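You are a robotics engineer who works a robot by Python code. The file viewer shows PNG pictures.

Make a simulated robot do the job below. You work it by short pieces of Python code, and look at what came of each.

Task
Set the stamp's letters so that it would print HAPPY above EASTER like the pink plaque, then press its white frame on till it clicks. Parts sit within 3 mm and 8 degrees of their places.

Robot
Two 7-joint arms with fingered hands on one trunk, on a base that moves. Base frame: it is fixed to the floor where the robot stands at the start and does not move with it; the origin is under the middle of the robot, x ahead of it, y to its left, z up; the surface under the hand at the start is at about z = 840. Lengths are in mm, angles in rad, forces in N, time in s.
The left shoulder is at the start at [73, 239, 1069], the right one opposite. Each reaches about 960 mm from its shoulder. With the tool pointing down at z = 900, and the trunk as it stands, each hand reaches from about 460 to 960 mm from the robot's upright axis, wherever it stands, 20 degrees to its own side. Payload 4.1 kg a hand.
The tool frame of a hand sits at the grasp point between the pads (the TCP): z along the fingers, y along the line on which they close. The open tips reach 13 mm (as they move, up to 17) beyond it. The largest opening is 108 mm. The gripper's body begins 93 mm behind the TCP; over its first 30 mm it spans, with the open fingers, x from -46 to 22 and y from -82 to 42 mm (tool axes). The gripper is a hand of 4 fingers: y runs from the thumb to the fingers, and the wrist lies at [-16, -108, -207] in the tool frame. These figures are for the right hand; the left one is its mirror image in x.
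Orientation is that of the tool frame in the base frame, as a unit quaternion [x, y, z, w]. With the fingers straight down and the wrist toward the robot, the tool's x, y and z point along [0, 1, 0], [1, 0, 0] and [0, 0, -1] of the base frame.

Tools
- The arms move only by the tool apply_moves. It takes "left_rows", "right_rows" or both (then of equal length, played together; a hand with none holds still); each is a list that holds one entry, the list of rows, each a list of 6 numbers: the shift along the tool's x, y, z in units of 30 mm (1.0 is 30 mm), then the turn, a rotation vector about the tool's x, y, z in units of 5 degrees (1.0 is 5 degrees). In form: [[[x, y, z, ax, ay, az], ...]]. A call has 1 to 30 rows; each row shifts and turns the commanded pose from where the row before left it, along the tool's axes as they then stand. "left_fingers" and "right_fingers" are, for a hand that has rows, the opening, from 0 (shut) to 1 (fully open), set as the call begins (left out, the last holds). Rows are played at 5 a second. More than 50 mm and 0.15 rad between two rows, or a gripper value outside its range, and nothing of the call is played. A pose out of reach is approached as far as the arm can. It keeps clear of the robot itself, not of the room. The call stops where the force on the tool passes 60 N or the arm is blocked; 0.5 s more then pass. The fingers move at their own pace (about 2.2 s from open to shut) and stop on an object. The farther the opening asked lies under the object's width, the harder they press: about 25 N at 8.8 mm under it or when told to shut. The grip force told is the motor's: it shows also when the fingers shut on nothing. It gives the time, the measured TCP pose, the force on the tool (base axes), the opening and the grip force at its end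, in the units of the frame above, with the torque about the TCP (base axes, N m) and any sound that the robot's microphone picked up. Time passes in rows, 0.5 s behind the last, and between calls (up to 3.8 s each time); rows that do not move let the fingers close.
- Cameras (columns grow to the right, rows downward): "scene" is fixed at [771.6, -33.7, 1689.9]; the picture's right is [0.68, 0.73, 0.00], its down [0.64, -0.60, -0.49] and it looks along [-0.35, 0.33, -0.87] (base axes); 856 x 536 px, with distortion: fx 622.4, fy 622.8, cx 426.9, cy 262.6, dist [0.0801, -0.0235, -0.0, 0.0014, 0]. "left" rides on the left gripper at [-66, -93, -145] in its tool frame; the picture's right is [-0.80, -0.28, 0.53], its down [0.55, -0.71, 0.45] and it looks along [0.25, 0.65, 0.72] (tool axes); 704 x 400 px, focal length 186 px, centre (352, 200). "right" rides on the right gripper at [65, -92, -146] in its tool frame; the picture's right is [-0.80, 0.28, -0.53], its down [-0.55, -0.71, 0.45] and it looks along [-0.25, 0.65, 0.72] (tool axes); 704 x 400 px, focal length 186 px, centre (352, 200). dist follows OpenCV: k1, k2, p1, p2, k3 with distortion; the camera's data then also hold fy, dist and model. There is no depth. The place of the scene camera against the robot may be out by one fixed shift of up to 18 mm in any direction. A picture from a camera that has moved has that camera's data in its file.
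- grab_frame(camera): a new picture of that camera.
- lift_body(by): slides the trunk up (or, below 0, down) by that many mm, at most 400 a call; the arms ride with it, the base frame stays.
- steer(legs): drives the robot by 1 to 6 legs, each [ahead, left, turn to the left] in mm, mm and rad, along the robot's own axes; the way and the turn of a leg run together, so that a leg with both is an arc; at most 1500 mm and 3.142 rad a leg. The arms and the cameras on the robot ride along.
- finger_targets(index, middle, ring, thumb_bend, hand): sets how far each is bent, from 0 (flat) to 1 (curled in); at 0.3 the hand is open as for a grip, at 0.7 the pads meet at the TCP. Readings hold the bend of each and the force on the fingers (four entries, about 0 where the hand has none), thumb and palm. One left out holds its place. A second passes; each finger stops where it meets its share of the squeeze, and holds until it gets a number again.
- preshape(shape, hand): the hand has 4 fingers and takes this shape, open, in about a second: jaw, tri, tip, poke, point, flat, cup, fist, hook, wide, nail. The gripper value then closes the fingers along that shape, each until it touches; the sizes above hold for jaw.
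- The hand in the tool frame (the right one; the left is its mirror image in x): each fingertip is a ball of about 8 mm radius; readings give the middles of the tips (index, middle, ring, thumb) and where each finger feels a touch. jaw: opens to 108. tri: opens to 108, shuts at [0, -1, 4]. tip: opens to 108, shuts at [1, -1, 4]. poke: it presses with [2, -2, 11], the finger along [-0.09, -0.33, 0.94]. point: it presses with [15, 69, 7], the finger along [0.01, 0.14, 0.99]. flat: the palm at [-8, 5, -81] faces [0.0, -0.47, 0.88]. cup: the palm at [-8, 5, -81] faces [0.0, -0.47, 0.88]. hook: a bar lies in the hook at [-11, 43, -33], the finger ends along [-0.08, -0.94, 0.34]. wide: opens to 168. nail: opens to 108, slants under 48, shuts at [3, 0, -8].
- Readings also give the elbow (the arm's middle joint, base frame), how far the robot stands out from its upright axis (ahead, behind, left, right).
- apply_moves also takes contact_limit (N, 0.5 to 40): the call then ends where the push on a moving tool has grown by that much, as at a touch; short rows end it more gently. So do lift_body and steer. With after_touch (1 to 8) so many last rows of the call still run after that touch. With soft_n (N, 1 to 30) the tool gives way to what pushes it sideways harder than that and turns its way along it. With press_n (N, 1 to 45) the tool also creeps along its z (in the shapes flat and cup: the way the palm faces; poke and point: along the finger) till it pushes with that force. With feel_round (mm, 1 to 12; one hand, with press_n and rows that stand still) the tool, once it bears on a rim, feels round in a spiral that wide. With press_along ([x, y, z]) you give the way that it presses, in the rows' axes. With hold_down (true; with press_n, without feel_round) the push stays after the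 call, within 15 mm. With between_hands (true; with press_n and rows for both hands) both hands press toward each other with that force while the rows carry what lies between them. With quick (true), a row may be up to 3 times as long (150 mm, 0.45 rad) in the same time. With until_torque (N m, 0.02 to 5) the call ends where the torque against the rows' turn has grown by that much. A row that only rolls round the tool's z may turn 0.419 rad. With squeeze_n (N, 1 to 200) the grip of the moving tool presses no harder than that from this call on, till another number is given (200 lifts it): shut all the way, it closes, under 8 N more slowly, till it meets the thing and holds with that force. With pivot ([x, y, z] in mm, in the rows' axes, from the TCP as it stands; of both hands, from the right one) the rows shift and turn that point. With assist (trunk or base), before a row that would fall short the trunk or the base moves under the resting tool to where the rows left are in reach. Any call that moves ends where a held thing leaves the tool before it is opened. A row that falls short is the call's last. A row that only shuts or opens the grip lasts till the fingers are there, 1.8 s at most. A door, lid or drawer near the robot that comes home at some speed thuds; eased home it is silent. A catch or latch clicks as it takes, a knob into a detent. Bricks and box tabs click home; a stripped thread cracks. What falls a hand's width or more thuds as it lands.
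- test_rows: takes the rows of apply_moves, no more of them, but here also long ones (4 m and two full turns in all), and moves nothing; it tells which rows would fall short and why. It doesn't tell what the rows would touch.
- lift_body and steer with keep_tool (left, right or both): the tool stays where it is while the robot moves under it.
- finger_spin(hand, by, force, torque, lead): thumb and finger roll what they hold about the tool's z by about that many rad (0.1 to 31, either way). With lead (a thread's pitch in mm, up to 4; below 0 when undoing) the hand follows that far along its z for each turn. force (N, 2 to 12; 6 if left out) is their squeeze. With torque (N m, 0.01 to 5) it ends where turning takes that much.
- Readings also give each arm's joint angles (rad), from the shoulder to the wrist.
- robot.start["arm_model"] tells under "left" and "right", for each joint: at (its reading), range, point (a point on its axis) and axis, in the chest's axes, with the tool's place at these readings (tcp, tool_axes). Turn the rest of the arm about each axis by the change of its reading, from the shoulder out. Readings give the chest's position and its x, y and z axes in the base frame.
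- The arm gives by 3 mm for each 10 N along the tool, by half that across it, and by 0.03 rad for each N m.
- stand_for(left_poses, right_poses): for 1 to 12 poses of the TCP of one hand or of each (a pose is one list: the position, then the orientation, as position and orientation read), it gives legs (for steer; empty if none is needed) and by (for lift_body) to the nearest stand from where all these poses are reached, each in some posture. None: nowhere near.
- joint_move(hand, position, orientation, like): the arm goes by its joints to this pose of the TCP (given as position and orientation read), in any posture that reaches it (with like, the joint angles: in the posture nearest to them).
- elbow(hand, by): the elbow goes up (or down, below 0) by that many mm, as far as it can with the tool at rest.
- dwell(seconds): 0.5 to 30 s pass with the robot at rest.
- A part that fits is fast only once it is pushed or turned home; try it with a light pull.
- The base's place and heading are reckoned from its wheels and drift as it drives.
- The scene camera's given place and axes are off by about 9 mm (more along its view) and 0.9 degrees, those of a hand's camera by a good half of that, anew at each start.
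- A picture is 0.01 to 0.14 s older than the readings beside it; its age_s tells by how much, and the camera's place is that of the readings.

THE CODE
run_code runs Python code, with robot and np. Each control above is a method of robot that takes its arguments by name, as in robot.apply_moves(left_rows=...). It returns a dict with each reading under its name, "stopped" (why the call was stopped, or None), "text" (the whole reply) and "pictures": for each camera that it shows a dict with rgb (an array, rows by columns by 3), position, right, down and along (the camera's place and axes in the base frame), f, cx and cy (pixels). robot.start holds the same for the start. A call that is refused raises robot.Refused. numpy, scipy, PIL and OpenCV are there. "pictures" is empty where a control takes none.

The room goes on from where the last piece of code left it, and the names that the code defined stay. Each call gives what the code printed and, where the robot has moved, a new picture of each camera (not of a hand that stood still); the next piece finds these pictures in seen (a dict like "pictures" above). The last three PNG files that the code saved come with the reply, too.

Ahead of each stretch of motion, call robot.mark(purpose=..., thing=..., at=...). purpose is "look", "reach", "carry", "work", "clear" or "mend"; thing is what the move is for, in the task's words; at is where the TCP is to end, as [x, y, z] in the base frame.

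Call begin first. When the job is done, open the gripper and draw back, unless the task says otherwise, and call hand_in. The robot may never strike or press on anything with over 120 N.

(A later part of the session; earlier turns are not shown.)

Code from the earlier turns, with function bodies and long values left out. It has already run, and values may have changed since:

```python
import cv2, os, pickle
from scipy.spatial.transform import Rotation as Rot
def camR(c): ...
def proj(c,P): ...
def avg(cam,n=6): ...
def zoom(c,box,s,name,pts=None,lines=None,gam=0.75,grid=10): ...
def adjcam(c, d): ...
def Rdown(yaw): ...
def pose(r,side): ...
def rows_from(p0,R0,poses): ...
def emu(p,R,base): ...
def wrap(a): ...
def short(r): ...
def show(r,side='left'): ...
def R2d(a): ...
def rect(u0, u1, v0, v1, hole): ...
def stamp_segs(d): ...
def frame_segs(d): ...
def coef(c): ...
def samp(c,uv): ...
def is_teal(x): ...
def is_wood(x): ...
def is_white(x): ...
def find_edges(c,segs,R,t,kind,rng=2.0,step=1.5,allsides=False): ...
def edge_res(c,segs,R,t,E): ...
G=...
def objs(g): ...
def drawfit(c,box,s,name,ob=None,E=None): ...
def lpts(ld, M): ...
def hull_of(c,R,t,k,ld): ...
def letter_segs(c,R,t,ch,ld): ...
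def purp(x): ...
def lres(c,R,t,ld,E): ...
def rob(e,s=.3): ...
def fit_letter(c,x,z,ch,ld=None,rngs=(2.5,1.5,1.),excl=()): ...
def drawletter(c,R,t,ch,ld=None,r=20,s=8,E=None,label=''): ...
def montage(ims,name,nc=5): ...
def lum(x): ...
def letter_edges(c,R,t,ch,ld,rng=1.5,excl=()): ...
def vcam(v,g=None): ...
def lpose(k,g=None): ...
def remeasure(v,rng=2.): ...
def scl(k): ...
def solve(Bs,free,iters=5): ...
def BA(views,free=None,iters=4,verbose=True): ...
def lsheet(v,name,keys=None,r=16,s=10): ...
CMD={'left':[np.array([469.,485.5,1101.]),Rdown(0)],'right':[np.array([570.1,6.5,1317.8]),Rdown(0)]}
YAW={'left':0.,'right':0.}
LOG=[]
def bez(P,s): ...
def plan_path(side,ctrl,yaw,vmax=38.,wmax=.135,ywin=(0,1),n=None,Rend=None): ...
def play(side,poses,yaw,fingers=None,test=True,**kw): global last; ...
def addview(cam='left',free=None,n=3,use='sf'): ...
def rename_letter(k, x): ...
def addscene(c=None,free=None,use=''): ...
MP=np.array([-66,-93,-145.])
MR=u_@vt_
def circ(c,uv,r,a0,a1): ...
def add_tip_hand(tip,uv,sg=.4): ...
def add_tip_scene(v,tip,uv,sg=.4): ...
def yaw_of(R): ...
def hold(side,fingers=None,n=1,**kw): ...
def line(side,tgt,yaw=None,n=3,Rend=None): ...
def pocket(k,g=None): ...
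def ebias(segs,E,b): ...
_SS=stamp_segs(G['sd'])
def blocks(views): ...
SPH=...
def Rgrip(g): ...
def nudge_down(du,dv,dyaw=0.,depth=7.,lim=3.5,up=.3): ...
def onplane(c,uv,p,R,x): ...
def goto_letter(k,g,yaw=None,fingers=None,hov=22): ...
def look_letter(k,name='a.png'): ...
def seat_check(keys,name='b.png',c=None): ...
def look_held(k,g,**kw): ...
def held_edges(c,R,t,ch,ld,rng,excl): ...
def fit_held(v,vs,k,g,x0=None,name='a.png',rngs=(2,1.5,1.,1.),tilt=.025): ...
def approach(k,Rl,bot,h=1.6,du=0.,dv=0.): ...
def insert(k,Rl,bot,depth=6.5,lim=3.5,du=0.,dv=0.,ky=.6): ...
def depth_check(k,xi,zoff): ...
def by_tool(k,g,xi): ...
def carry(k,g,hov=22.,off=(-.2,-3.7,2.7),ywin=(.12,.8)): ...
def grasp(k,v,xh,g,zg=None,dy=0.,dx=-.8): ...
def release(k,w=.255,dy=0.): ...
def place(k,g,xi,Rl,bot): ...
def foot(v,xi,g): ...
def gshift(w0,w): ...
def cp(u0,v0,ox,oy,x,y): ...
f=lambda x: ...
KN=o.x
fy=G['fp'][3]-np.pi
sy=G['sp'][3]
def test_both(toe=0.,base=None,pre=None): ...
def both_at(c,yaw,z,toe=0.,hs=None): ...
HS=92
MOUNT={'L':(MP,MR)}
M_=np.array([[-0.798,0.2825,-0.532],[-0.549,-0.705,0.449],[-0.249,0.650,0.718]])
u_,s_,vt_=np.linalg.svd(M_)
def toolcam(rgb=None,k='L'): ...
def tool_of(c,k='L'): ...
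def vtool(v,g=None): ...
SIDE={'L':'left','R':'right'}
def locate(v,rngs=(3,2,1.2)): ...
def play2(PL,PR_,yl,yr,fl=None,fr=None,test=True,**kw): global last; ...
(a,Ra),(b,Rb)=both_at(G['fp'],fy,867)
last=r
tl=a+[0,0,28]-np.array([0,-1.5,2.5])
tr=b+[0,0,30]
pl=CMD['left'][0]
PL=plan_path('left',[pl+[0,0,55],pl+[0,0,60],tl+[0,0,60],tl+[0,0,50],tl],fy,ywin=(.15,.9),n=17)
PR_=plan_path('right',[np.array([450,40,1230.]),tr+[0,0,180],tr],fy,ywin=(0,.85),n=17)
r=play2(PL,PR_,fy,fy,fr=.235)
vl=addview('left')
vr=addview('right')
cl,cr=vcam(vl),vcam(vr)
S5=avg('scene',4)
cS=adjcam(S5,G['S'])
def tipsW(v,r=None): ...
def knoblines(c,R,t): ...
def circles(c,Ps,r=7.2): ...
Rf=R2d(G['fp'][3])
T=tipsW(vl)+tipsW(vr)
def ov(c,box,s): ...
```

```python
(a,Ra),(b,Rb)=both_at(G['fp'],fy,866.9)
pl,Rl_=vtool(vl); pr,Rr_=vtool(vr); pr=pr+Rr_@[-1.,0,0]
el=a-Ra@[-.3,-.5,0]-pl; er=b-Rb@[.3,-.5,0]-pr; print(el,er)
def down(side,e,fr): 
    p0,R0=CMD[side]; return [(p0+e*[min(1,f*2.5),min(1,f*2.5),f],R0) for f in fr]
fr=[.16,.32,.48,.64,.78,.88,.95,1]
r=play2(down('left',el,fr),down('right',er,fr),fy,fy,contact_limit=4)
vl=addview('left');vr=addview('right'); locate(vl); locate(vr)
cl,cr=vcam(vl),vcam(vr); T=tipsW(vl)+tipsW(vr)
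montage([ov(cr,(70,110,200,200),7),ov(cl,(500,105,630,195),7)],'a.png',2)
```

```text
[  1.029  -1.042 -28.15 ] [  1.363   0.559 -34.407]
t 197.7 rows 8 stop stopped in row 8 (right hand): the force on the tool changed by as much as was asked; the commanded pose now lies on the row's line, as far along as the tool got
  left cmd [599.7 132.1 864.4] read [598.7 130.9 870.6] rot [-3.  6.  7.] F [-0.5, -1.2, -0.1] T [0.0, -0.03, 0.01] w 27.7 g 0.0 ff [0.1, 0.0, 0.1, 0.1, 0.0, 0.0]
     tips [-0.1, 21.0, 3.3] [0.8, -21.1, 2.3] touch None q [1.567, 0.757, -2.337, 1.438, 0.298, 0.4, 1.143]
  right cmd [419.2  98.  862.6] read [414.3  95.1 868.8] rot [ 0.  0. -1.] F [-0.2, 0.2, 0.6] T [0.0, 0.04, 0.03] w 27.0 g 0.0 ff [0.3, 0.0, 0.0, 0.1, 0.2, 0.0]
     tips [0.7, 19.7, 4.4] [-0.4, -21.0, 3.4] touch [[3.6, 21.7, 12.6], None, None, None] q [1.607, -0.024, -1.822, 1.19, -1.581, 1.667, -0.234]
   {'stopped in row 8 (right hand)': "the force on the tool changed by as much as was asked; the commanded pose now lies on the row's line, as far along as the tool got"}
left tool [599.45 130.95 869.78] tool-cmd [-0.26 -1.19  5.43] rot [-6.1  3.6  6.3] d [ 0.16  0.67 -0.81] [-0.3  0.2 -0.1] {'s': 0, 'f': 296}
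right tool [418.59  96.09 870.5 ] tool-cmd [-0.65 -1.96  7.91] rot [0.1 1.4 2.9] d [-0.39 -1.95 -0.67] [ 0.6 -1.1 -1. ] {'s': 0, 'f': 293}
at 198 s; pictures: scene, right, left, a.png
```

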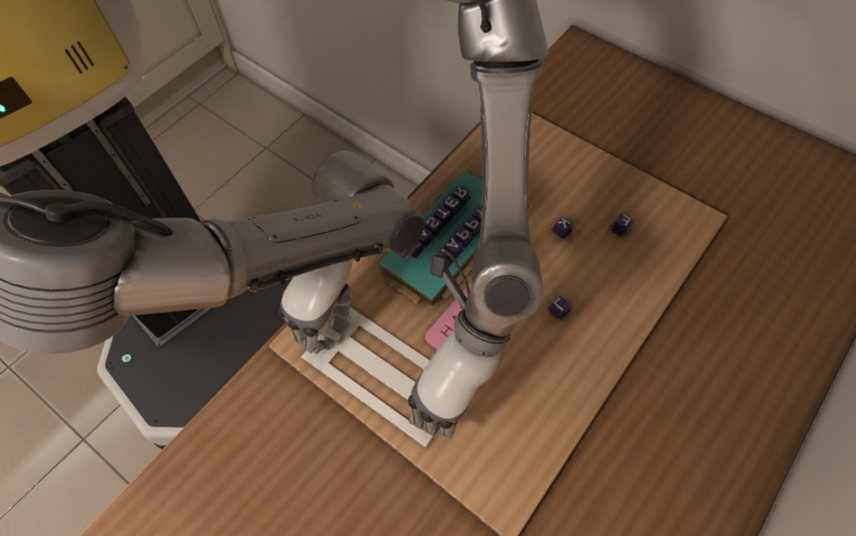

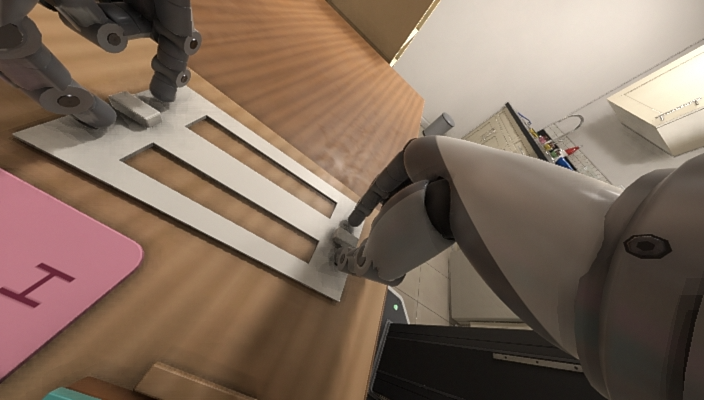

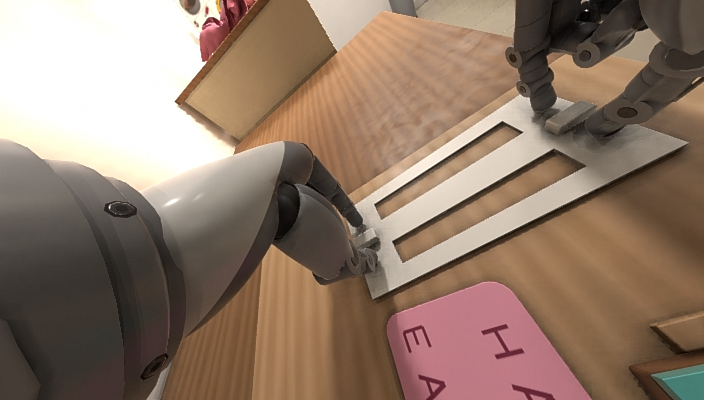

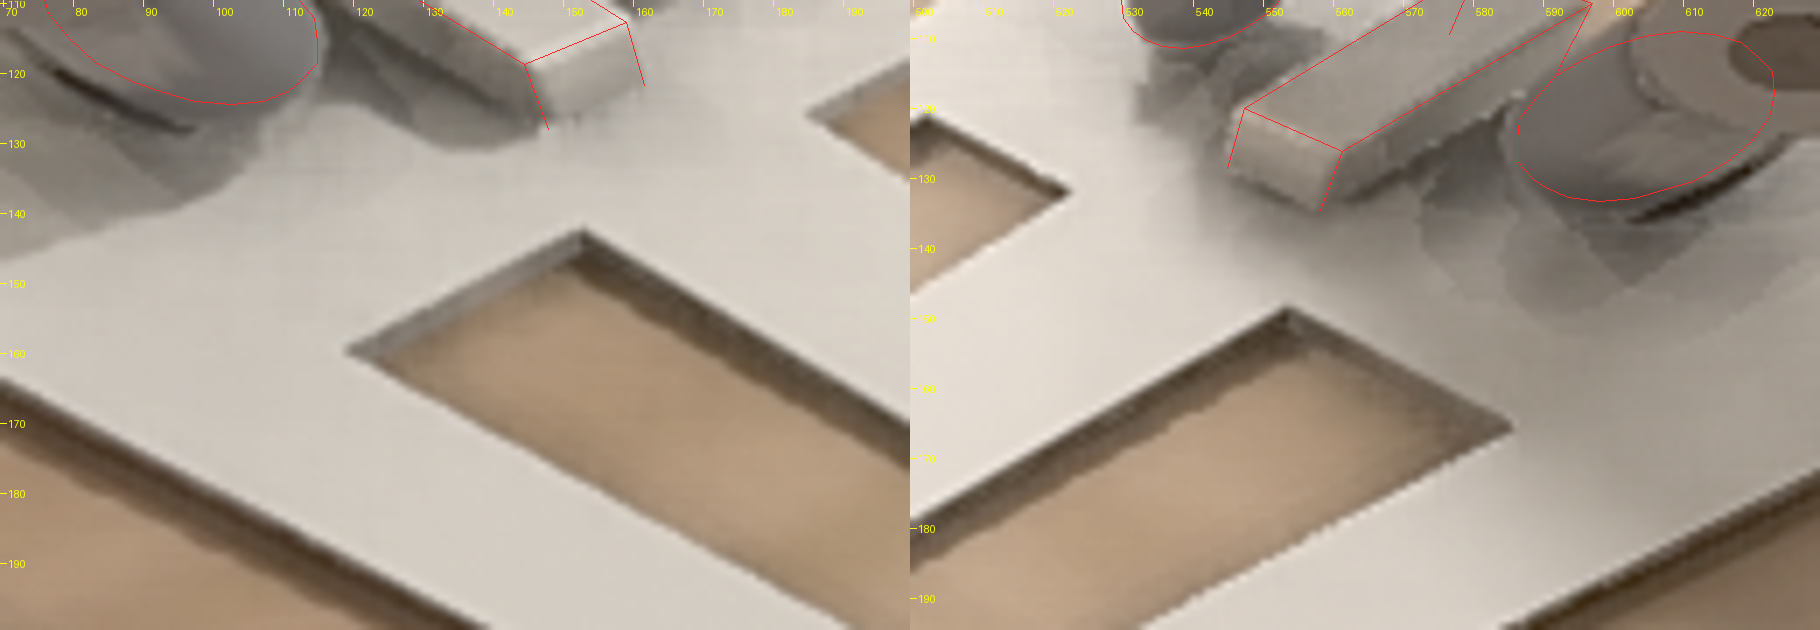

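```python
CMD['left'][0][2]=867.2; CMD['right'][0][2]=866.2
L0_,R0_=CMD['left'],CMD['right']
r=play2([(L0_[0]-[0,0,1.5],L0_[1]),(L0_[0]-[0,0,2.7],L0_[1])],[(R0_[0]-[0,0,.2],R0_[1]),(R0_[0]-[0,0,.4],R0_[1])],fy,fy,test=False)
r=play2([tuple(CMD['left'])],[tuple(CMD['right'])],fy,fy,fl=0,fr=0,test=False,squeeze_n=8)
vl=addview('left');vr=addview('right'); 
montage([zoom(vr['c'],(70,60,200,150),7,None,gam=.6),zoom(vl['c'],(510,65,640,155),7,None,gam=.6)],'a.png',2)
```

```text
t 198.2 rows 2 stop None
  left cmd [599.7 132.1 864.5] read [597.9 131.2 869.3] rot [-4.  4.  7.] F [-0.4, 0.7, 3.4] T [0.01, -0.03, -0.01] w 27.7 g 0.0 ff [1.4, 0.0, 0.1, 0.0, 1.4, 0.0]
     tips [-0.1, 21.0, 3.3] [0.8, -21.1, 2.3] touch [[-3.1, 22.9, 12.7], None, None, [-3.0, -26.2, 13.2]] q [1.562, 0.756, -2.335, 1.433, 0.298, 0.401, 1.141]
  right cmd [419.2  98.  865.8] read [414.4  95.2 868.7] rot [-2. -0. -1.] F [-0.6, -0.3, 1.6] T [-0.01, -0.01, -0.01] w 27.0 g 0.1 ff [1.1, 0.0, 0.0, 0.0, 0.7, 0.0]
     tips [0.7, 19.7, 4.4] [-0.4, -21.0, 3.4] touch [[3.2, 22.4, 13.5], None, None, [3.0, -24.4, 12.9]] q [1.606, -0.026, -1.822, 1.189, -1.581, 1.667, -0.236]
t 198.9 rows 1 stop None
  left cmd [599.7 132.1 864.5] read [599.4 130.8 869.8] rot [-8. -3.  6.] F [0.5, -1.1, 3.9] T [-0.09, 0.0, -0.02] w 14.5 g 0.0 ff [3.4, 0.0, 0.1, 0.0, 0.8, 0.0]
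     tips [-0.1, 15.7, 4.7] [0.3, -17.6, 2.4] touch [[-2.5, 19.0, 14.6], None, None, [0.5, -10.3, 4.0]] q [1.562, 0.756, -2.334, 1.431, 0.3, 0.401, 1.141]
  right cmd [419.2  98.  865.8] read [415.1  94.6 869.2] rot [-4. -2.  1.] F [-0.2, -1.3, 3.7] T [-0.12, -0.01, -0.03] w 16.9 g 0.0 ff [4.0, 0.0, 0.1, 0.0, 0.6, 0.0]
     tips [-0.8, 16.8, 5.5] [0.0, -16.7, 3.0] touch [[2.9, 20.2, 13.7], None, None, [-0.2, -10.1, 4.1]] q [1.607, -0.026, -1.824, 1.185, -1.581, 1.669, -0.237]
at 199 s; pictures: scene, right, left, a.png
```

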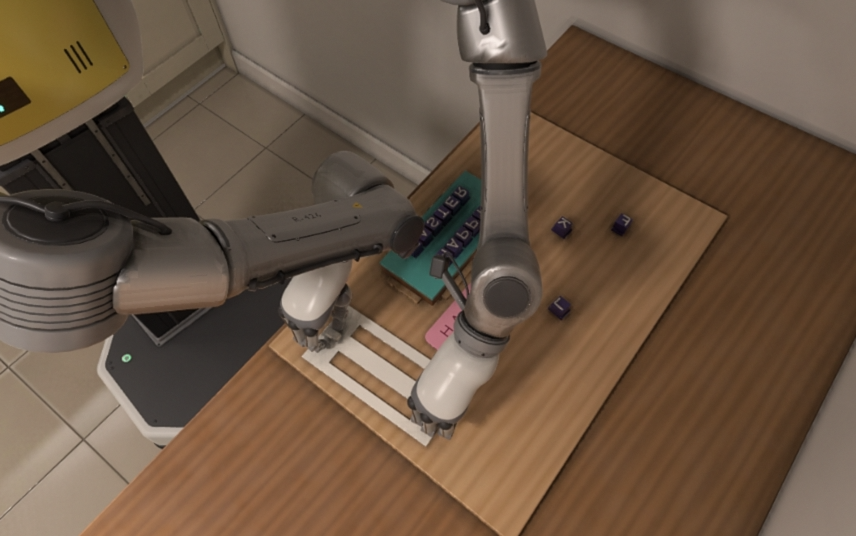

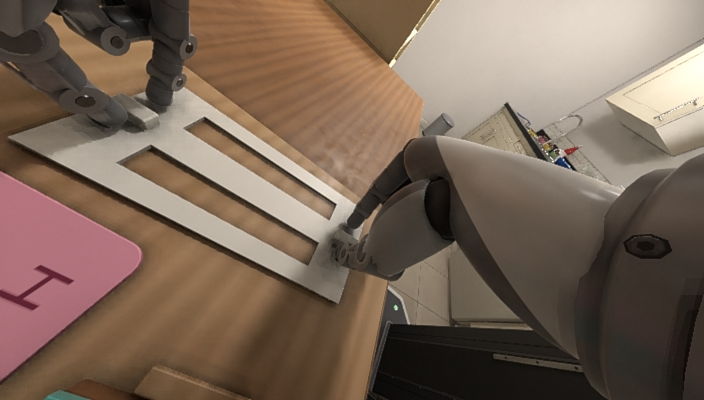

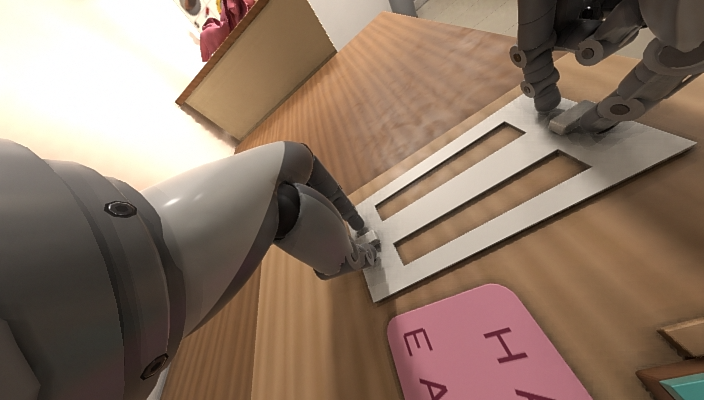

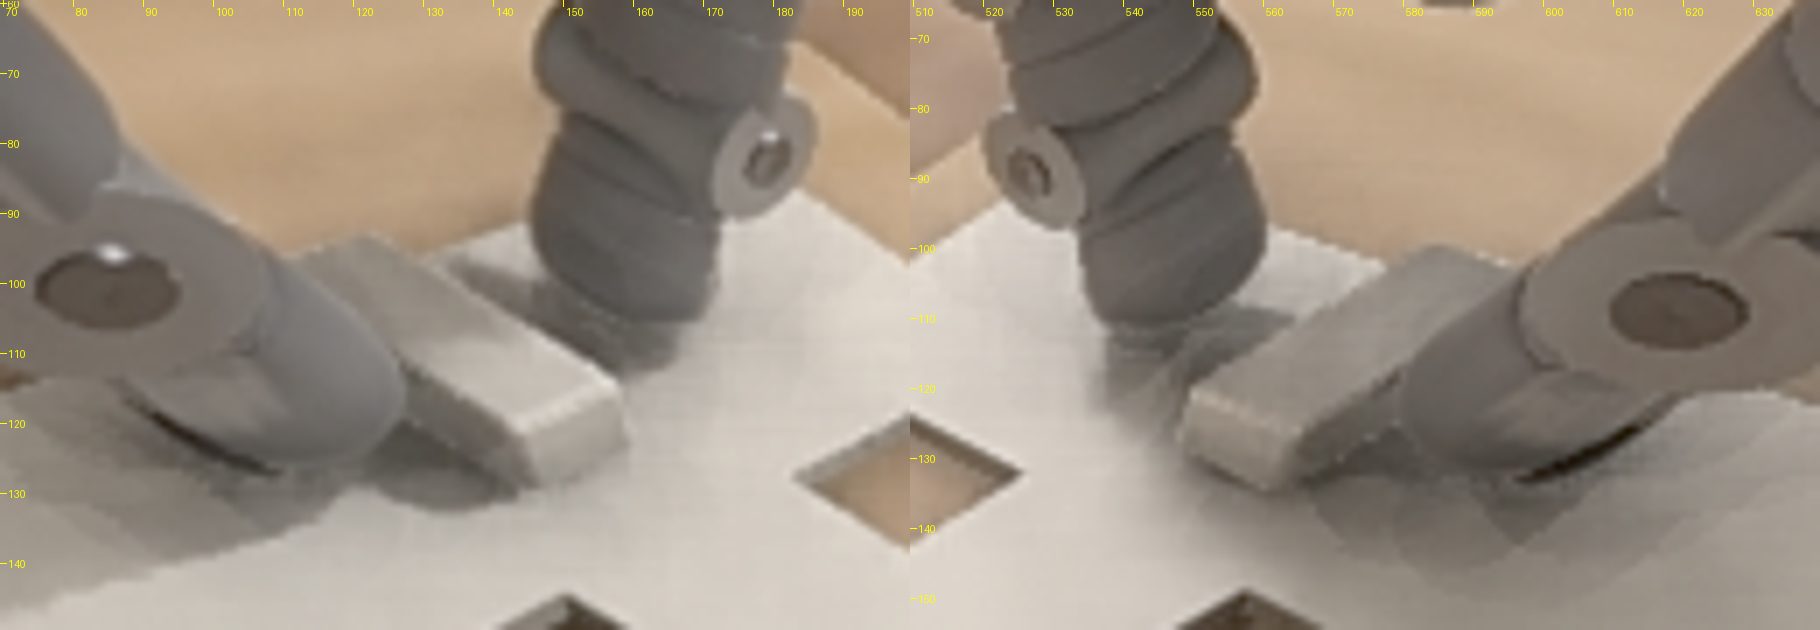

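```python
def st2(r):
    for s in('left','right'):
        print(f"  {s} read {r[s+'_position']} F {r[s+'_ft_force']} T {r[s+'_wrist_torque']} w {r[s+'_gripper_width']} g {r[s+'_grip_force']} ff {r[s+'_finger forces']} bend {r[s+'_bend']}")
        print('     tips',r[s+'_fingertips'][0],r[s+'_fingertips'][3],'touch',r.get(s+'_touch'))
r=robot.dwell(seconds=.5); last=r; print(r['t']); st2(r)
vl=addview('left');vr=addview('right'); 
montage([zoom(vr['c'],(70,60,200,150),7,None,gam=.6),zoom(vl['c'],(510,65,640,155),7,None,gam=.6)],'a.png',2)
```

```text
199.4
  left read [599.4, 130.7, 869.4] F [0.3, -1.1, 2.9] T [-0.07, -0.01, 0.03] w 8.8 g 7.8 ff [3.7, 0.1, 0.0, 0.0, 1.3, 0.1] bend [0.68, 0.93, 0.95, 0.63]
     tips [-0.7, 8.1, 4.9] [1.1, -19.0, 3.5] touch [[-4.2, 8.6, 12.4], None, None, [1.5, -11.0, 3.9]]
  right read [415.0, 94.6, 869.5] F [-0.2, -1.8, 2.9] T [-0.04, -0.03, 0.03] w 8.3 g 5.0 ff [2.7, 0.0, 0.0, 0.1, 0.4, 0.0] bend [0.66, 0.93, 0.95, 0.62]
     tips [0.6, 8.7, 4.7] [-0.8, -18.8, 2.5] touch [[4.7, 12.9, 13.7], None, None, [-1.3, -11.2, 5.6]]
at 199 s; pictures: scene, right, left, a.png
```

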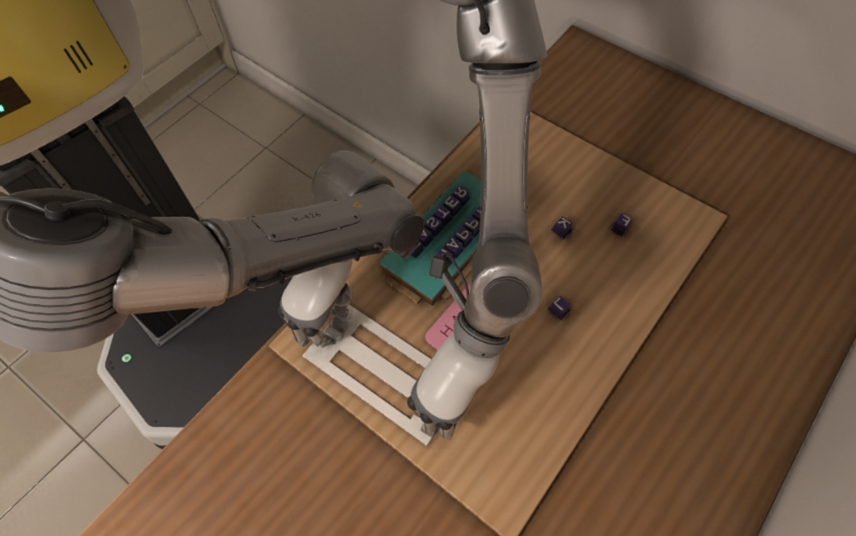

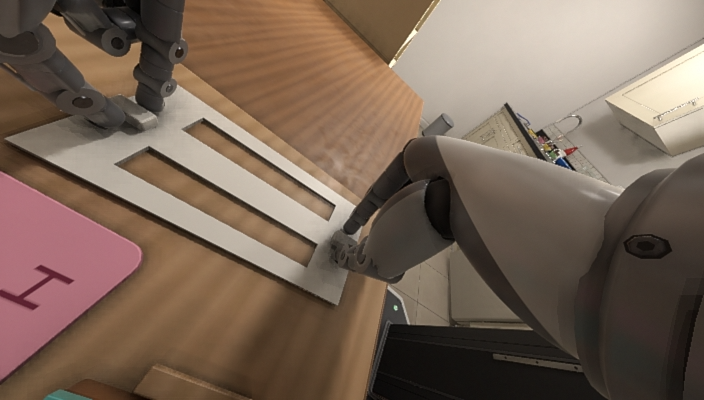

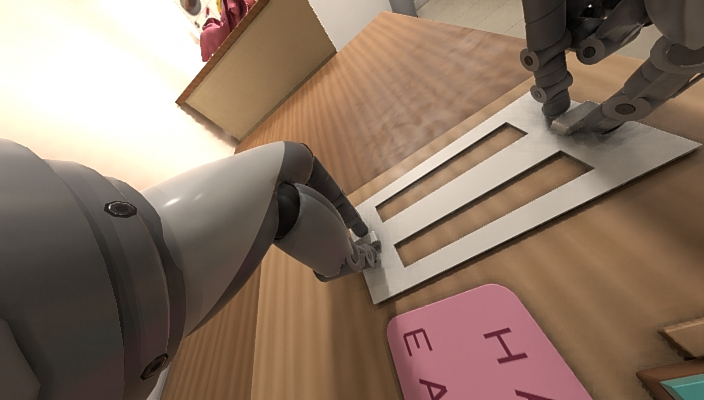

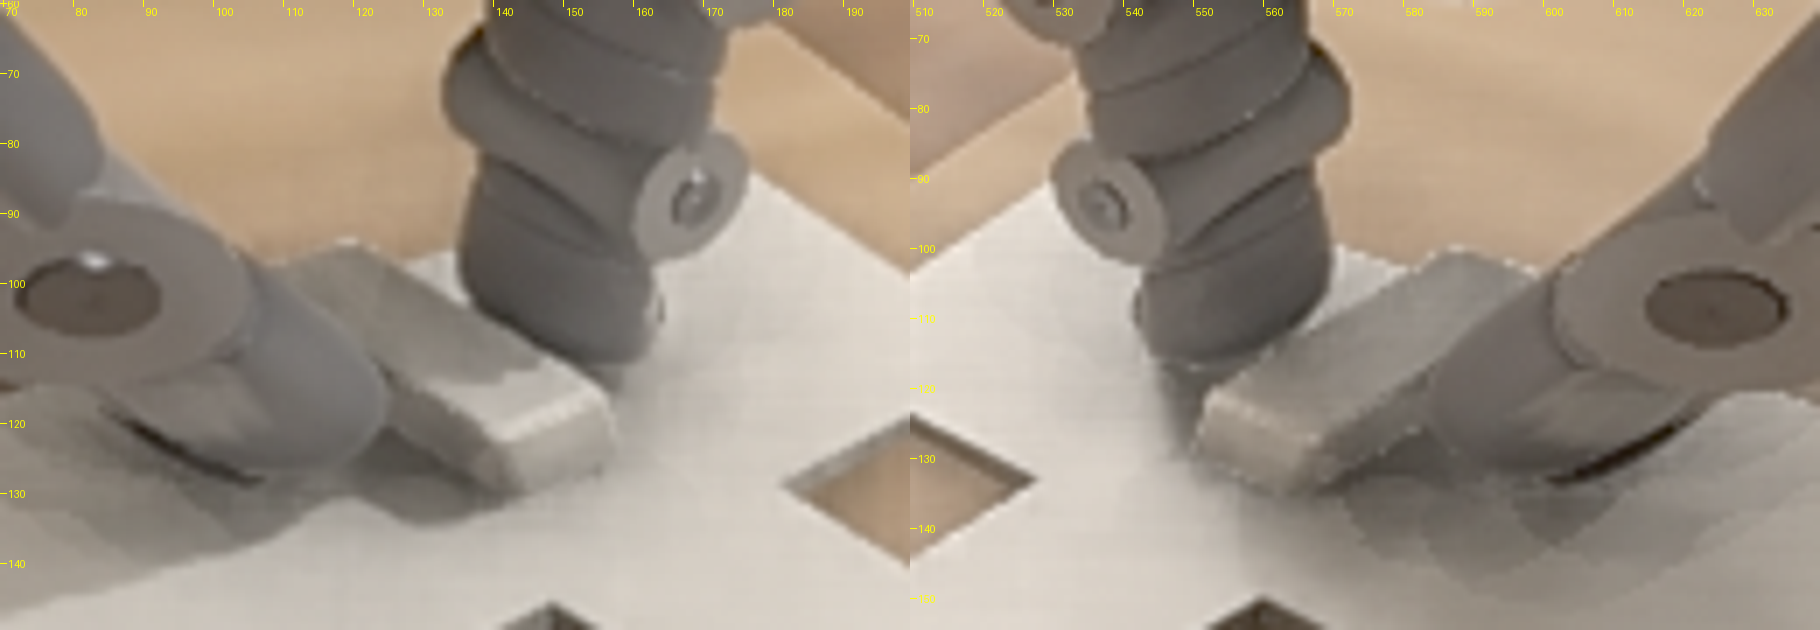

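```python
import inspect
r=robot.dwell(seconds=0.5)
st2(r)
print(r['text'])
```

```text
  left read [599.1, 131.1, 868.2] F [1.0, 0.0, 4.1] T [-0.02, 0.01, 0.0] w 7.7 g 8.2 ff [8.9, 0.0, 0.0, 0.0, 8.2, 0.0] bend [0.7, 0.96, 0.98, 0.64]
     tips [-2.5, 6.5, 4.1] [0.1, -16.5, 2.4] touch [[-2.4, 2.7, 6.2], None, None, [-0.9, -10.4, 4.1]]
  right read [415.6, 95.5, 868.5] F [-0.1, -0.7, 3.3] T [-0.04, -0.04, 0.01] w 7.6 g 8.5 ff [9.6, 0.1, 0.1, 0.0, 7.1, 0.1] bend [0.7, 0.95, 0.97, 0.64]
     tips [1.5, 7.2, 4.7] [0.4, -16.4, 2.9] touch [[3.3, 4.6, 7.7], None, None, [0.2, -10.7, 4.5]]
t: 199.9
left_position: [599.1, 131.1, 868.2]
left_orientation: [0.995, 0.097, -0.001, 0.002]
left_ft_force: [1.0, 0.0, 4.1]
left_mean force: [0.58, -0.02, 3.92]
left_wrist_torque: [-0.02, 0.01, 0.0]
left_gripper_width: 7.7
left_grip_force: 8.2
left_shape: tip
left_bend: [0.7, 0.96, 0.98, 0.64]
left_finger forces: [8.9, 0.0, 0.0, 0.0, 8.2, 0.0]
left_fingertips: [[-2.5, 6.5, 4.1], [8.7, -3.8, -56.5], [27.0, -7.8, -63.6], [0.1, -16.5, 2.4]]
left_touch: [[-2.4, 2.7, 6.2], -, -, [-0.9, -10.4, 4.1]]
left_joint angles: [1.56, 0.754, -2.334, 1.431, 0.3, 0.401, 1.141]
left_elbow: [382.4, 383.3, 1305.7]
right_position: [415.6, 95.5, 868.5]
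right_orientation: [0.996, 0.094, 0.0, 0.001]
right_ft_force: [-0.1, -0.7, 3.3]
right_mean force: [0.02, -0.6, 2.88]
right_wrist_torque: [-0.04, -0.04, 0.01]
right_gripper_width: 7.6
right_grip_force: 8.5
right_shape: tip
right_bend: [0.7, 0.95, 0.97, 0.64]
right_finger forces: [9.6, 0.1, 0.1, 0.0, 7.1, 0.1]
right_fingertips: [[1.5, 7.2, 4.7], [-9.7, -4.0, -55.8], [-26.5, -6.4, -63.6], [0.4, -16.4, 2.9]]
right_touch: [[3.3, 4.6, 7.7], -, -, [0.2, -10.7, 4.5]]
right_joint angles: [1.606, -0.026, -1.824, 1.187, -1.581, 1.669, -0.236]
right_elbow: [384.9, -85.0, 1249.3]
trunk travel left (down, up): [-776.0, 164.0]
robot x, y, heading: [-62.0, 1.4, 0.003]
stands out: [714.0, 289.0, 463.0, 318.0]
chest position: [-55.0, 1.6, 1269.4]
chest axes: [[1.0, -0.0001, -0.0042], [0.0001, 1.0, -0.0015], [0.0042, 0.0015, 1.0]]
at 200 s; pictures: scene
```

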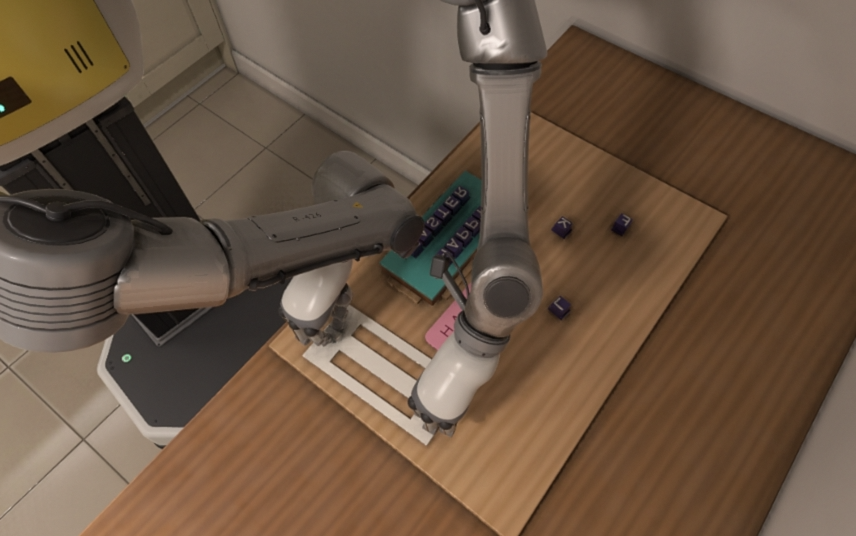

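```python
cl=avg('left',4); cr=avg('right',4)
zoom(cl,(0,0,704,400),2,'l.png',grid=50); zoom(cr,(0,0,704,400),2,'r.png',grid=50)
```

```text
at 200 s; pictures: l.png, r.png
```

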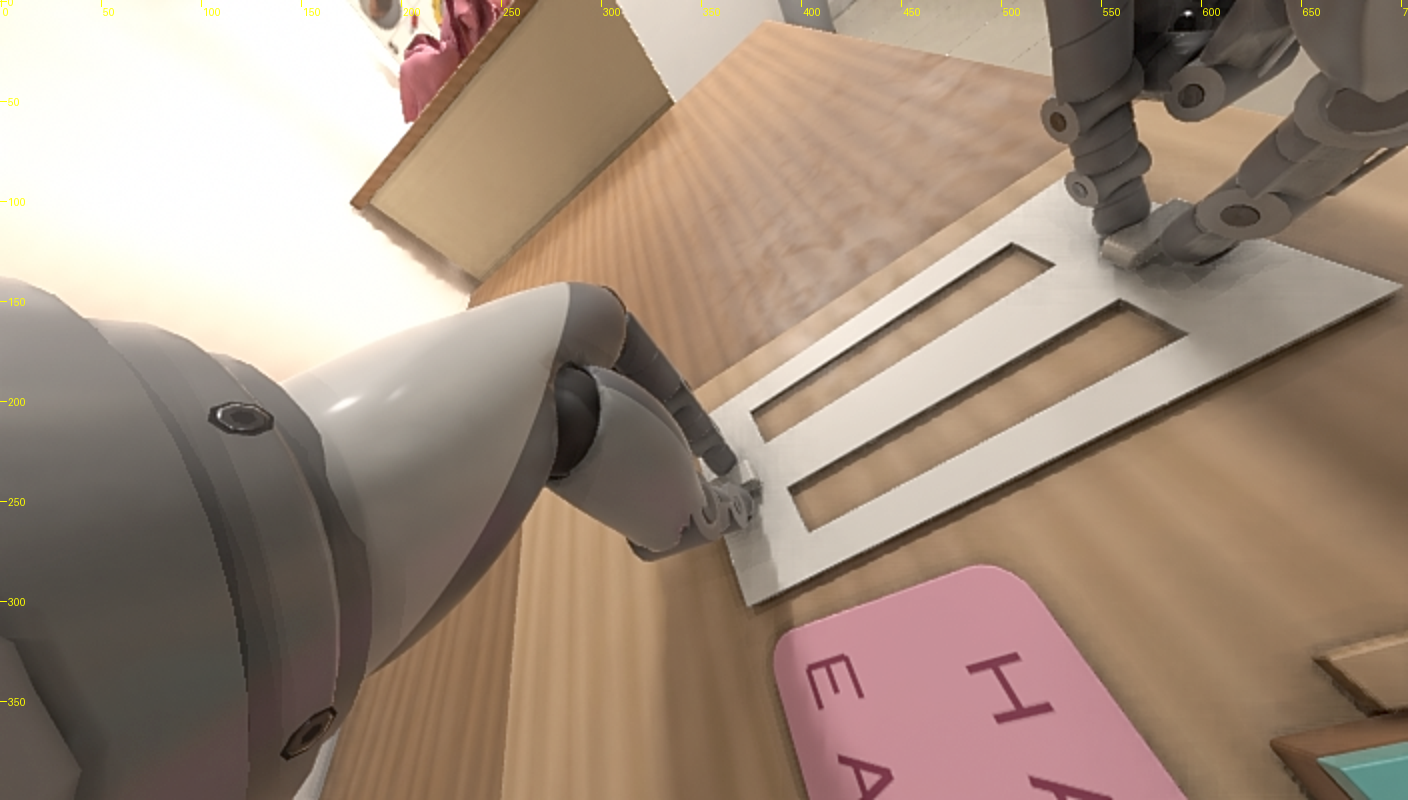

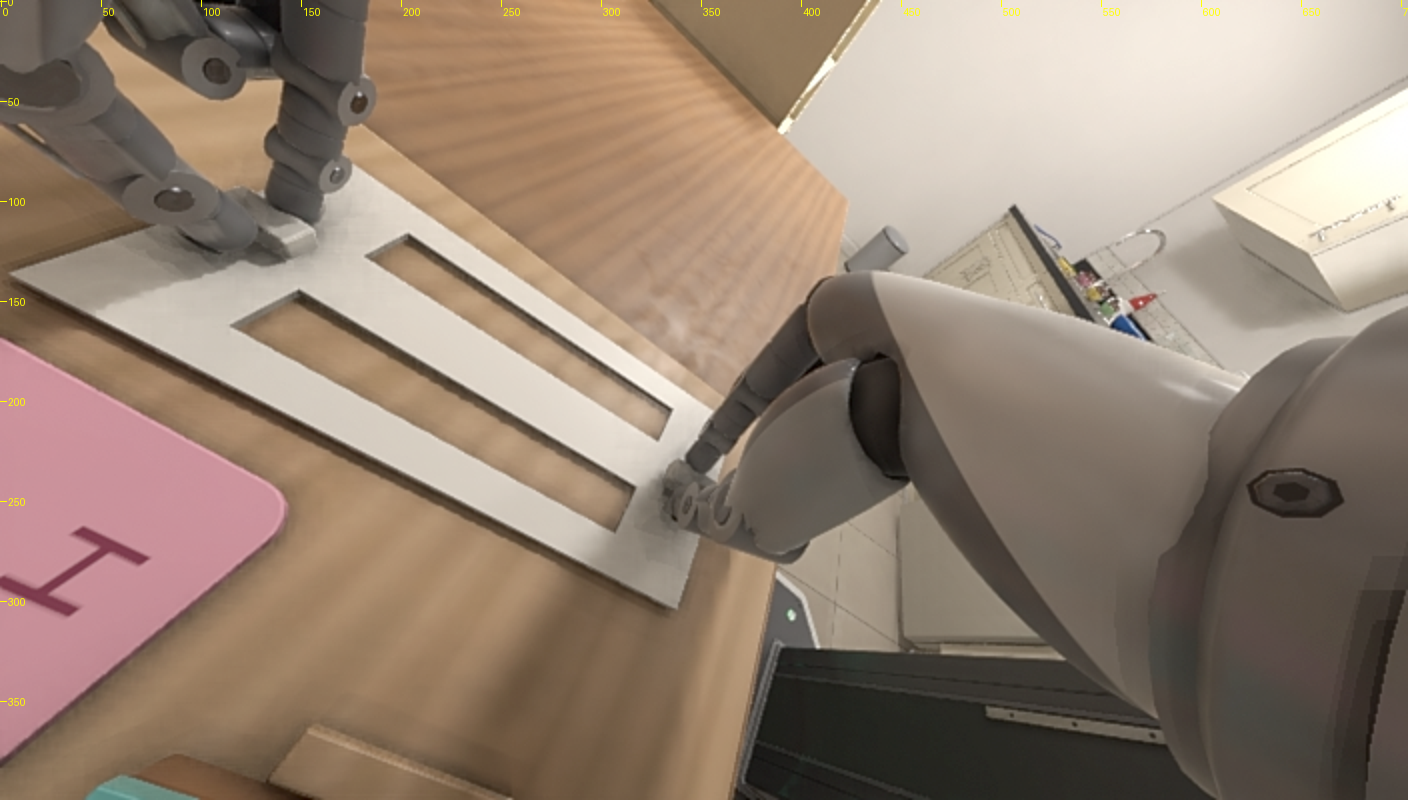

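```python
a=zoom(cl,(520,70,630,150),8,None); b=zoom(cr,(80,70,190,150),8,None)
montage([a,b],'m.png',2)
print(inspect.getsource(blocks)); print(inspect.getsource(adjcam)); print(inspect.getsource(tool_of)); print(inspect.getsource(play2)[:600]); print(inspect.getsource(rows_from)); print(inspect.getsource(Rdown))
print(G['fp'],G['fd'],G['sp'],G['sd'],fy,sy,CMD)
```

```text
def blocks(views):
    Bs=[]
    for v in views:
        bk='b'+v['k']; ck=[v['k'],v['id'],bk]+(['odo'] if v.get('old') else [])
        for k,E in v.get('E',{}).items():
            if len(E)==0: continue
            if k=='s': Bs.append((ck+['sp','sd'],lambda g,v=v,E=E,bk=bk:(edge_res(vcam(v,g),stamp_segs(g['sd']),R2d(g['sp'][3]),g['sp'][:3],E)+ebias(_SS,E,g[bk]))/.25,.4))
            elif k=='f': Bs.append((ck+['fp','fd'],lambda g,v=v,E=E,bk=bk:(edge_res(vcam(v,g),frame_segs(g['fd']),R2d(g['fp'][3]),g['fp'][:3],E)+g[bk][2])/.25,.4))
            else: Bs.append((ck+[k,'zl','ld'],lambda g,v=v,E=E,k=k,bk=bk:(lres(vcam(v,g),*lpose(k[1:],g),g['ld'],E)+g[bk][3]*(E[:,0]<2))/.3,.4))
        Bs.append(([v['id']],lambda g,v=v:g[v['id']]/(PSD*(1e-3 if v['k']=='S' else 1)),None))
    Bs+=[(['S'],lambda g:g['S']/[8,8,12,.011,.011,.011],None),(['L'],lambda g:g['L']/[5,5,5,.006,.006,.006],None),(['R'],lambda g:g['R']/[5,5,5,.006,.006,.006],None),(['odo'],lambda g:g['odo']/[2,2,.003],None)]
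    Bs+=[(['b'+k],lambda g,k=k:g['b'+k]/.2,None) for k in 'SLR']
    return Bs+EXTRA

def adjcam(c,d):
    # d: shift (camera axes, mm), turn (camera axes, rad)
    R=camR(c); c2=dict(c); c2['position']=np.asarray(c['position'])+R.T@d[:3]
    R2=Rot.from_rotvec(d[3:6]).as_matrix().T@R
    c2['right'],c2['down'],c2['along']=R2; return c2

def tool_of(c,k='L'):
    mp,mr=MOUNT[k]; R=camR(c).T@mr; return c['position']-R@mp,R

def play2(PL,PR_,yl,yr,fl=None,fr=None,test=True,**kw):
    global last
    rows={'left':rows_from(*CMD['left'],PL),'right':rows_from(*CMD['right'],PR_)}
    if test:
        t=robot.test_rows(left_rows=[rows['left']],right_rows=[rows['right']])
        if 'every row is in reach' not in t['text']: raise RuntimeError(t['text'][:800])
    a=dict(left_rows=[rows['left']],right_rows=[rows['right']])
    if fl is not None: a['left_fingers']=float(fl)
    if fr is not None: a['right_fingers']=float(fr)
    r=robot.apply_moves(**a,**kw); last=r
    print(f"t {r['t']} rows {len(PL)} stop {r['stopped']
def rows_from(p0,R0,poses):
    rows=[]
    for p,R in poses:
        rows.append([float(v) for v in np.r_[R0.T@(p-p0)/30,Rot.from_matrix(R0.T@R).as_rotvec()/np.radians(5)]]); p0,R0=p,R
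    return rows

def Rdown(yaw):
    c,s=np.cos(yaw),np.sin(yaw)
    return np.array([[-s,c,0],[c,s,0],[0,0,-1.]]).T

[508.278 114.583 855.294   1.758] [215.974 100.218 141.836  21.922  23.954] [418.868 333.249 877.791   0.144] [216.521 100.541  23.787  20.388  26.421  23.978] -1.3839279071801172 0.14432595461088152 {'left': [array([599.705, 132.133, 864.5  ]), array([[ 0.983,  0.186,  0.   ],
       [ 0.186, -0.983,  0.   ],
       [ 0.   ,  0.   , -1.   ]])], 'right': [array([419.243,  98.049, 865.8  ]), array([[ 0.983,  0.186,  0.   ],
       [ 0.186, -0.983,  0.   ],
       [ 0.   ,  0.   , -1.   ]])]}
at 200 s; pictures: m.png
```

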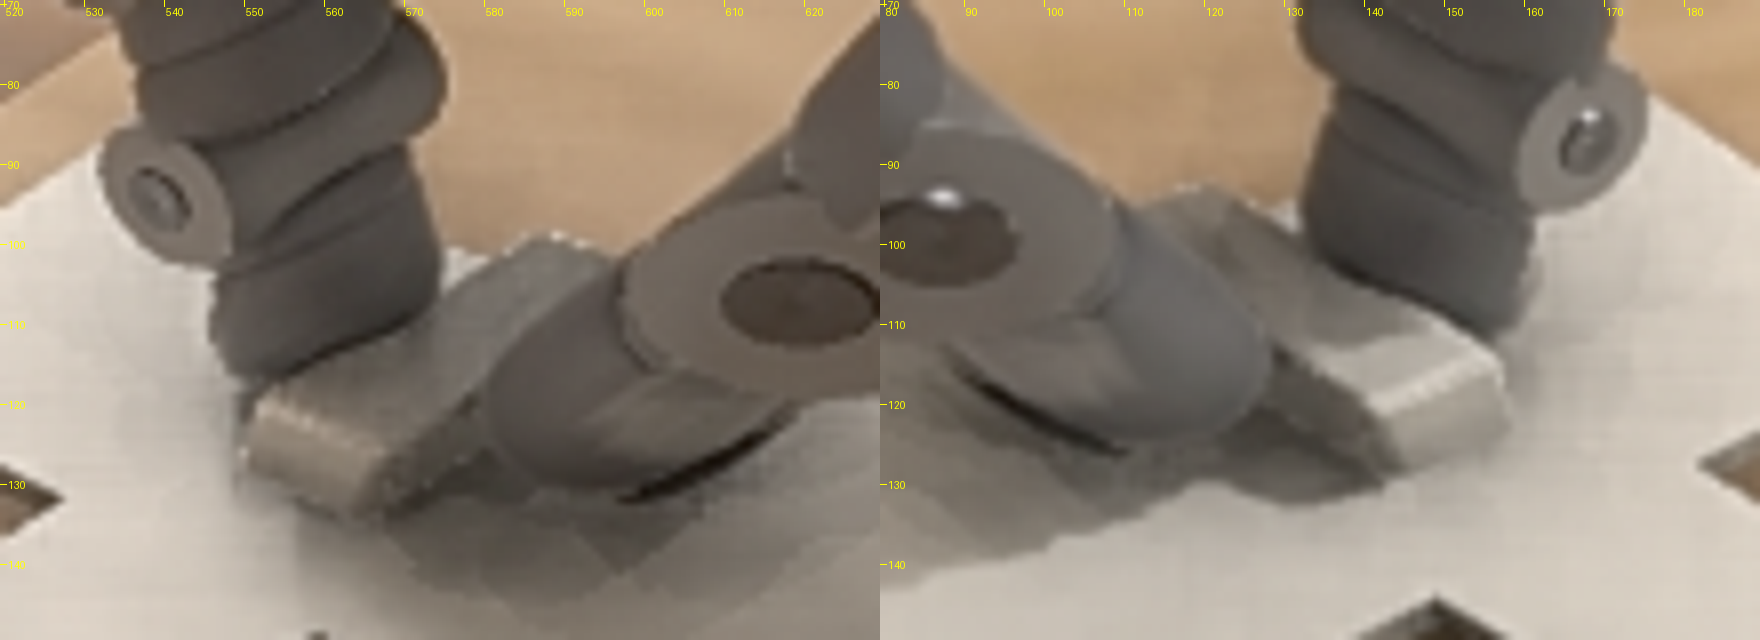

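```python
from scipy.optimize import least_squares
def calcam(c,k):
    coef(c); return adjcam(c,G[k])
def fitobj(c,k,R,t,kind='f',rngs=(6,4,2.5,1.5,1.2),prior=None):
    segs=frame_segs(G['fd']) if kind=='f' else stamp_segs(G['sd'])
    for rng in rngs:
        E=find_edges(c,segs,R,t,kind,rng)
        bias=G['b'+k][2] if kind=='f' else ebias(_SS,E,G['b'+k])
        def f(x):
            e=(edge_res(c,segs,Rot.from_rotvec(x[3:]/100).as_matrix()@R,t+x[:3],E)+bias)
            return np.r_[e,x*0.003]
        s=least_squares(f,np.zeros(6),loss='cauchy',f_scale=max(.25,rng/6))
        R=Rot.from_rotvec(s.x[3:]/100).as_matrix()@R; t=t+s.x[:3]
    e=s.fun[:-6]
    return R,t,E,np.median(abs(e))
def seglines(c,segs,R,t): return [proj(c,np.array([R@np.r_[a+(b-a)*f,0]+t for f in np.linspace(0,1,6)])) for a,b,n,h in segs]
HELD={}
ims=[]
for k,c0 in (('L',cl),('R',cr)):
    c=calcam(c0,k); R0=R2d(fy); t0=G['fp'][:3]+R2d(fy)@[-5.5,0,0]
    R,t,E,m=fitobj(c,k,R0,t0)
    p,Rt=tool_of(c0,k); HELD[k]=(Rt.T@R,Rt.T@(t-p))
    print(k,'frame',t.round(2),'yaw',np.degrees(np.arctan2(R[1,0],R[0,0])).round(2),'normal',R[:,2].round(4),len(E),round(m,3),'tool',p.round(2),'in tool',HELD[k][1].round(2),(Rot.from_matrix(HELD[k][0]@(Rdown(0).T).T).as_rotvec()*1000).round(1))
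    ims.append(zoom(c,(340,70,704,320) if k=='L' else (0,70,364,320),3,None,lines=seglines(c,frame_segs(G['fd']),R,t)+knoblines(c,R,t),grid=50))
montage(ims,'m.png',2)
```

```text
L frame [506.99 115.65 855.07] yaw -79.33 normal [ 0.001 -0.     1.   ] 304 0.076 tool [599.23 128.67 868.04] in tool [-92.98  -5.01  13.24] [6.5 2.1 6.8]
Traceback (most recent call last):
  File "code88", line 24, in <module>
    ims.append(zoom(c,(340,70,704,320) if k=='L' else (0,70,364,320),3,None,lines=seglines(c,frame_segs(G['fd']),R,t)+knoblines(c,R,t),grid=50))
                                                                                  ~~~~~~~~^^^^^^^^^^^^^^^^^^^^^^^^^^^
  File "code88", line 16, in seglines
    def seglines(c,segs,R,t): return [proj(c,np.array([R@np.r_[a+(b-a)*f,0]+t for f in np.linspace(0,1,6)])) for a,b,n,h in segs]
                                                                  ~^~
TypeError: unsupported operand type(s) for -: 'tuple' and 'tuple'
at 200 s; pictures: none, as the robot has not moved
```

```python
def seglines(c,segs,R,t): return [proj(c,np.array([R@np.r_[np.array(a)+(np.array(b)-np.array(a))*f,0]+t for f in np.linspace(0,1,6)])) for a,b,n,h in segs]
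ims=[]
for k,c0 in (('L',cl),('R',cr)):
    c=calcam(c0,k); R0=R2d(fy); t0=G['fp'][:3]+R2d(fy)@[-2.5,0,0]
    R,t,E,m=fitobj(c,k,R0,t0)
    p,Rt=tool_of(c0,k); HELD[k]=(Rt.T@R,Rt.T@(t-p))
    print(k,'frame',t.round(2),'yaw',np.degrees(np.arctan2(R[1,0],R[0,0])).round(2),'normal',R[:,2].round(4),len(E),round(m,3),'tool',p.round(2),'in tool',HELD[k][1].round(2),(Rot.from_matrix(HELD[k][0]@Rdown(0)).as_rotvec()*1000).round(1))
    ims.append(zoom(c,(340,70,704,320) if k=='L' else (0,70,364,320),3,None,lines=seglines(c,frame_segs(G['fd']),R,t)+knoblines(c,R,t),grid=50))
montage(ims,'m.png',2)
```

```text
L frame [506.99 115.65 855.07] yaw -79.33 normal [ 0.001 -0.     1.   ] 304 0.076 tool [599.23 128.67 868.04] in tool [-92.98  -5.01  13.24] [6.5 2.1 6.8]
R frame [506.99 117.06 853.48] yaw -79.15 normal [-0.003  0.002  1.   ] 290 0.078 tool [417.92  96.12 868.69] in tool [91.41 -3.79 15.25] [-0.8  2.6  0.3]
at 200 s; pictures: none, as the robot has not moved
```

```python
pl,Rl=CMD['left']; pr,Rr=CMD['right']
robot.mark(purpose='carry',thing='white frame',at=[float(v) for v in pl+[0,0,22]])
dz=[2,5,10,16,20,22]
r=play2([(pl+[0,0,d],Rl) for d in dz],[(pr+[0,0,d],Rr) for d in dz],fy,fy)
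def held(n=3,draw=None):
    out={};ims=[]
    for k,s in (('L','left'),('R','right')):
        c0=avg(s,n); c=calcam(c0,k); p,Rt=tool_of(c0,k)
        R,t,E,m=fitobj(c,k,Rt@HELD[k][0],p+Rt@HELD[k][1],rngs=(4,2.5,1.5,1.2))
        h=(Rt.T@R,Rt.T@(t-p))
        print(k,'frame',t.round(2),'yaw',np.degrees(np.arctan2(R[1,0],R[0,0])).round(2),'normal',R[:,2].round(4),len(E),round(m,3),'tool',p.round(2),'in tool',h[1].round(2),(Rot.from_matrix(h[0]@Rdown(0)).as_rotvec()*1000).round(1))
        out[k]=dict(c0=c0,c=c,R=R,t=t,h=h,p=p,Rt=Rt)
        if len(E)>80 and m<.2: HELD[k]=h
        ims.append(zoom(c,(340,60,704,400) if k=='L' else (0,60,364,400),3,None,lines=seglines(c,frame_segs(G['fd']),R,t)+knoblines(c,R,t),grid=50))
    if draw: montage(ims,draw,2)
    return out
o=held(draw='m.png')
```

```text
t 202.4 rows 6 stop None
  left cmd [599.7 132.1 886.5] read [597.8 130.2 890.9] rot [-2.  2.  7.] F [2.4, 1.0, -0.2] T [-0.01, -0.02, 0.01] w 7.7 g 8.1 ff [7.2, 0.0, 0.1, 0.0, 6.8, 0.0]
     tips [-2.5, 6.5, 4.1] [0.1, -16.5, 2.4] touch [[-1.9, 2.2, 5.4], None, None, [-0.7, -10.8, 3.6]] q [1.611, 0.775, -2.351, 1.47, 0.291, 0.405, 1.168]
  right cmd [419.2  98.  887.8] read [415.7  94.9 891.4] rot [-2.  2.  3.] F [-2.8, -0.5, 0.1] T [-0.02, 0.01, -0.02] w 6.4 g 8.1 ff [7.6, 0.1, 0.1, 0.0, 7.4, 0.0]
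     tips [1.9, 6.9, 4.8] [0.5, -15.7, 2.9] touch [[1.7, 2.4, 5.6], None, None, [0.3, -9.8, 3.6]] q [1.641, -0.002, -1.799, 1.225, -1.56, 1.688, -0.229]
L frame [507.12 115.94 876.39] yaw -79.18 normal [0.002 0.008 1.   ] 284 0.079 tool [598.9  129.22 889.49] in tool [-92.59  -4.64  13.29] [-4.1 -1.   4.4]
R frame [506.17 117.06 875.55] yaw -79.06 normal [-0.002  0.008  1.   ] 258 0.08 tool [417.29  96.3  891.36] in tool [91.22 -3.67 15.68] [-9.9  1.7 -1.9]
at 202 s; pictures: scene, right, left
```

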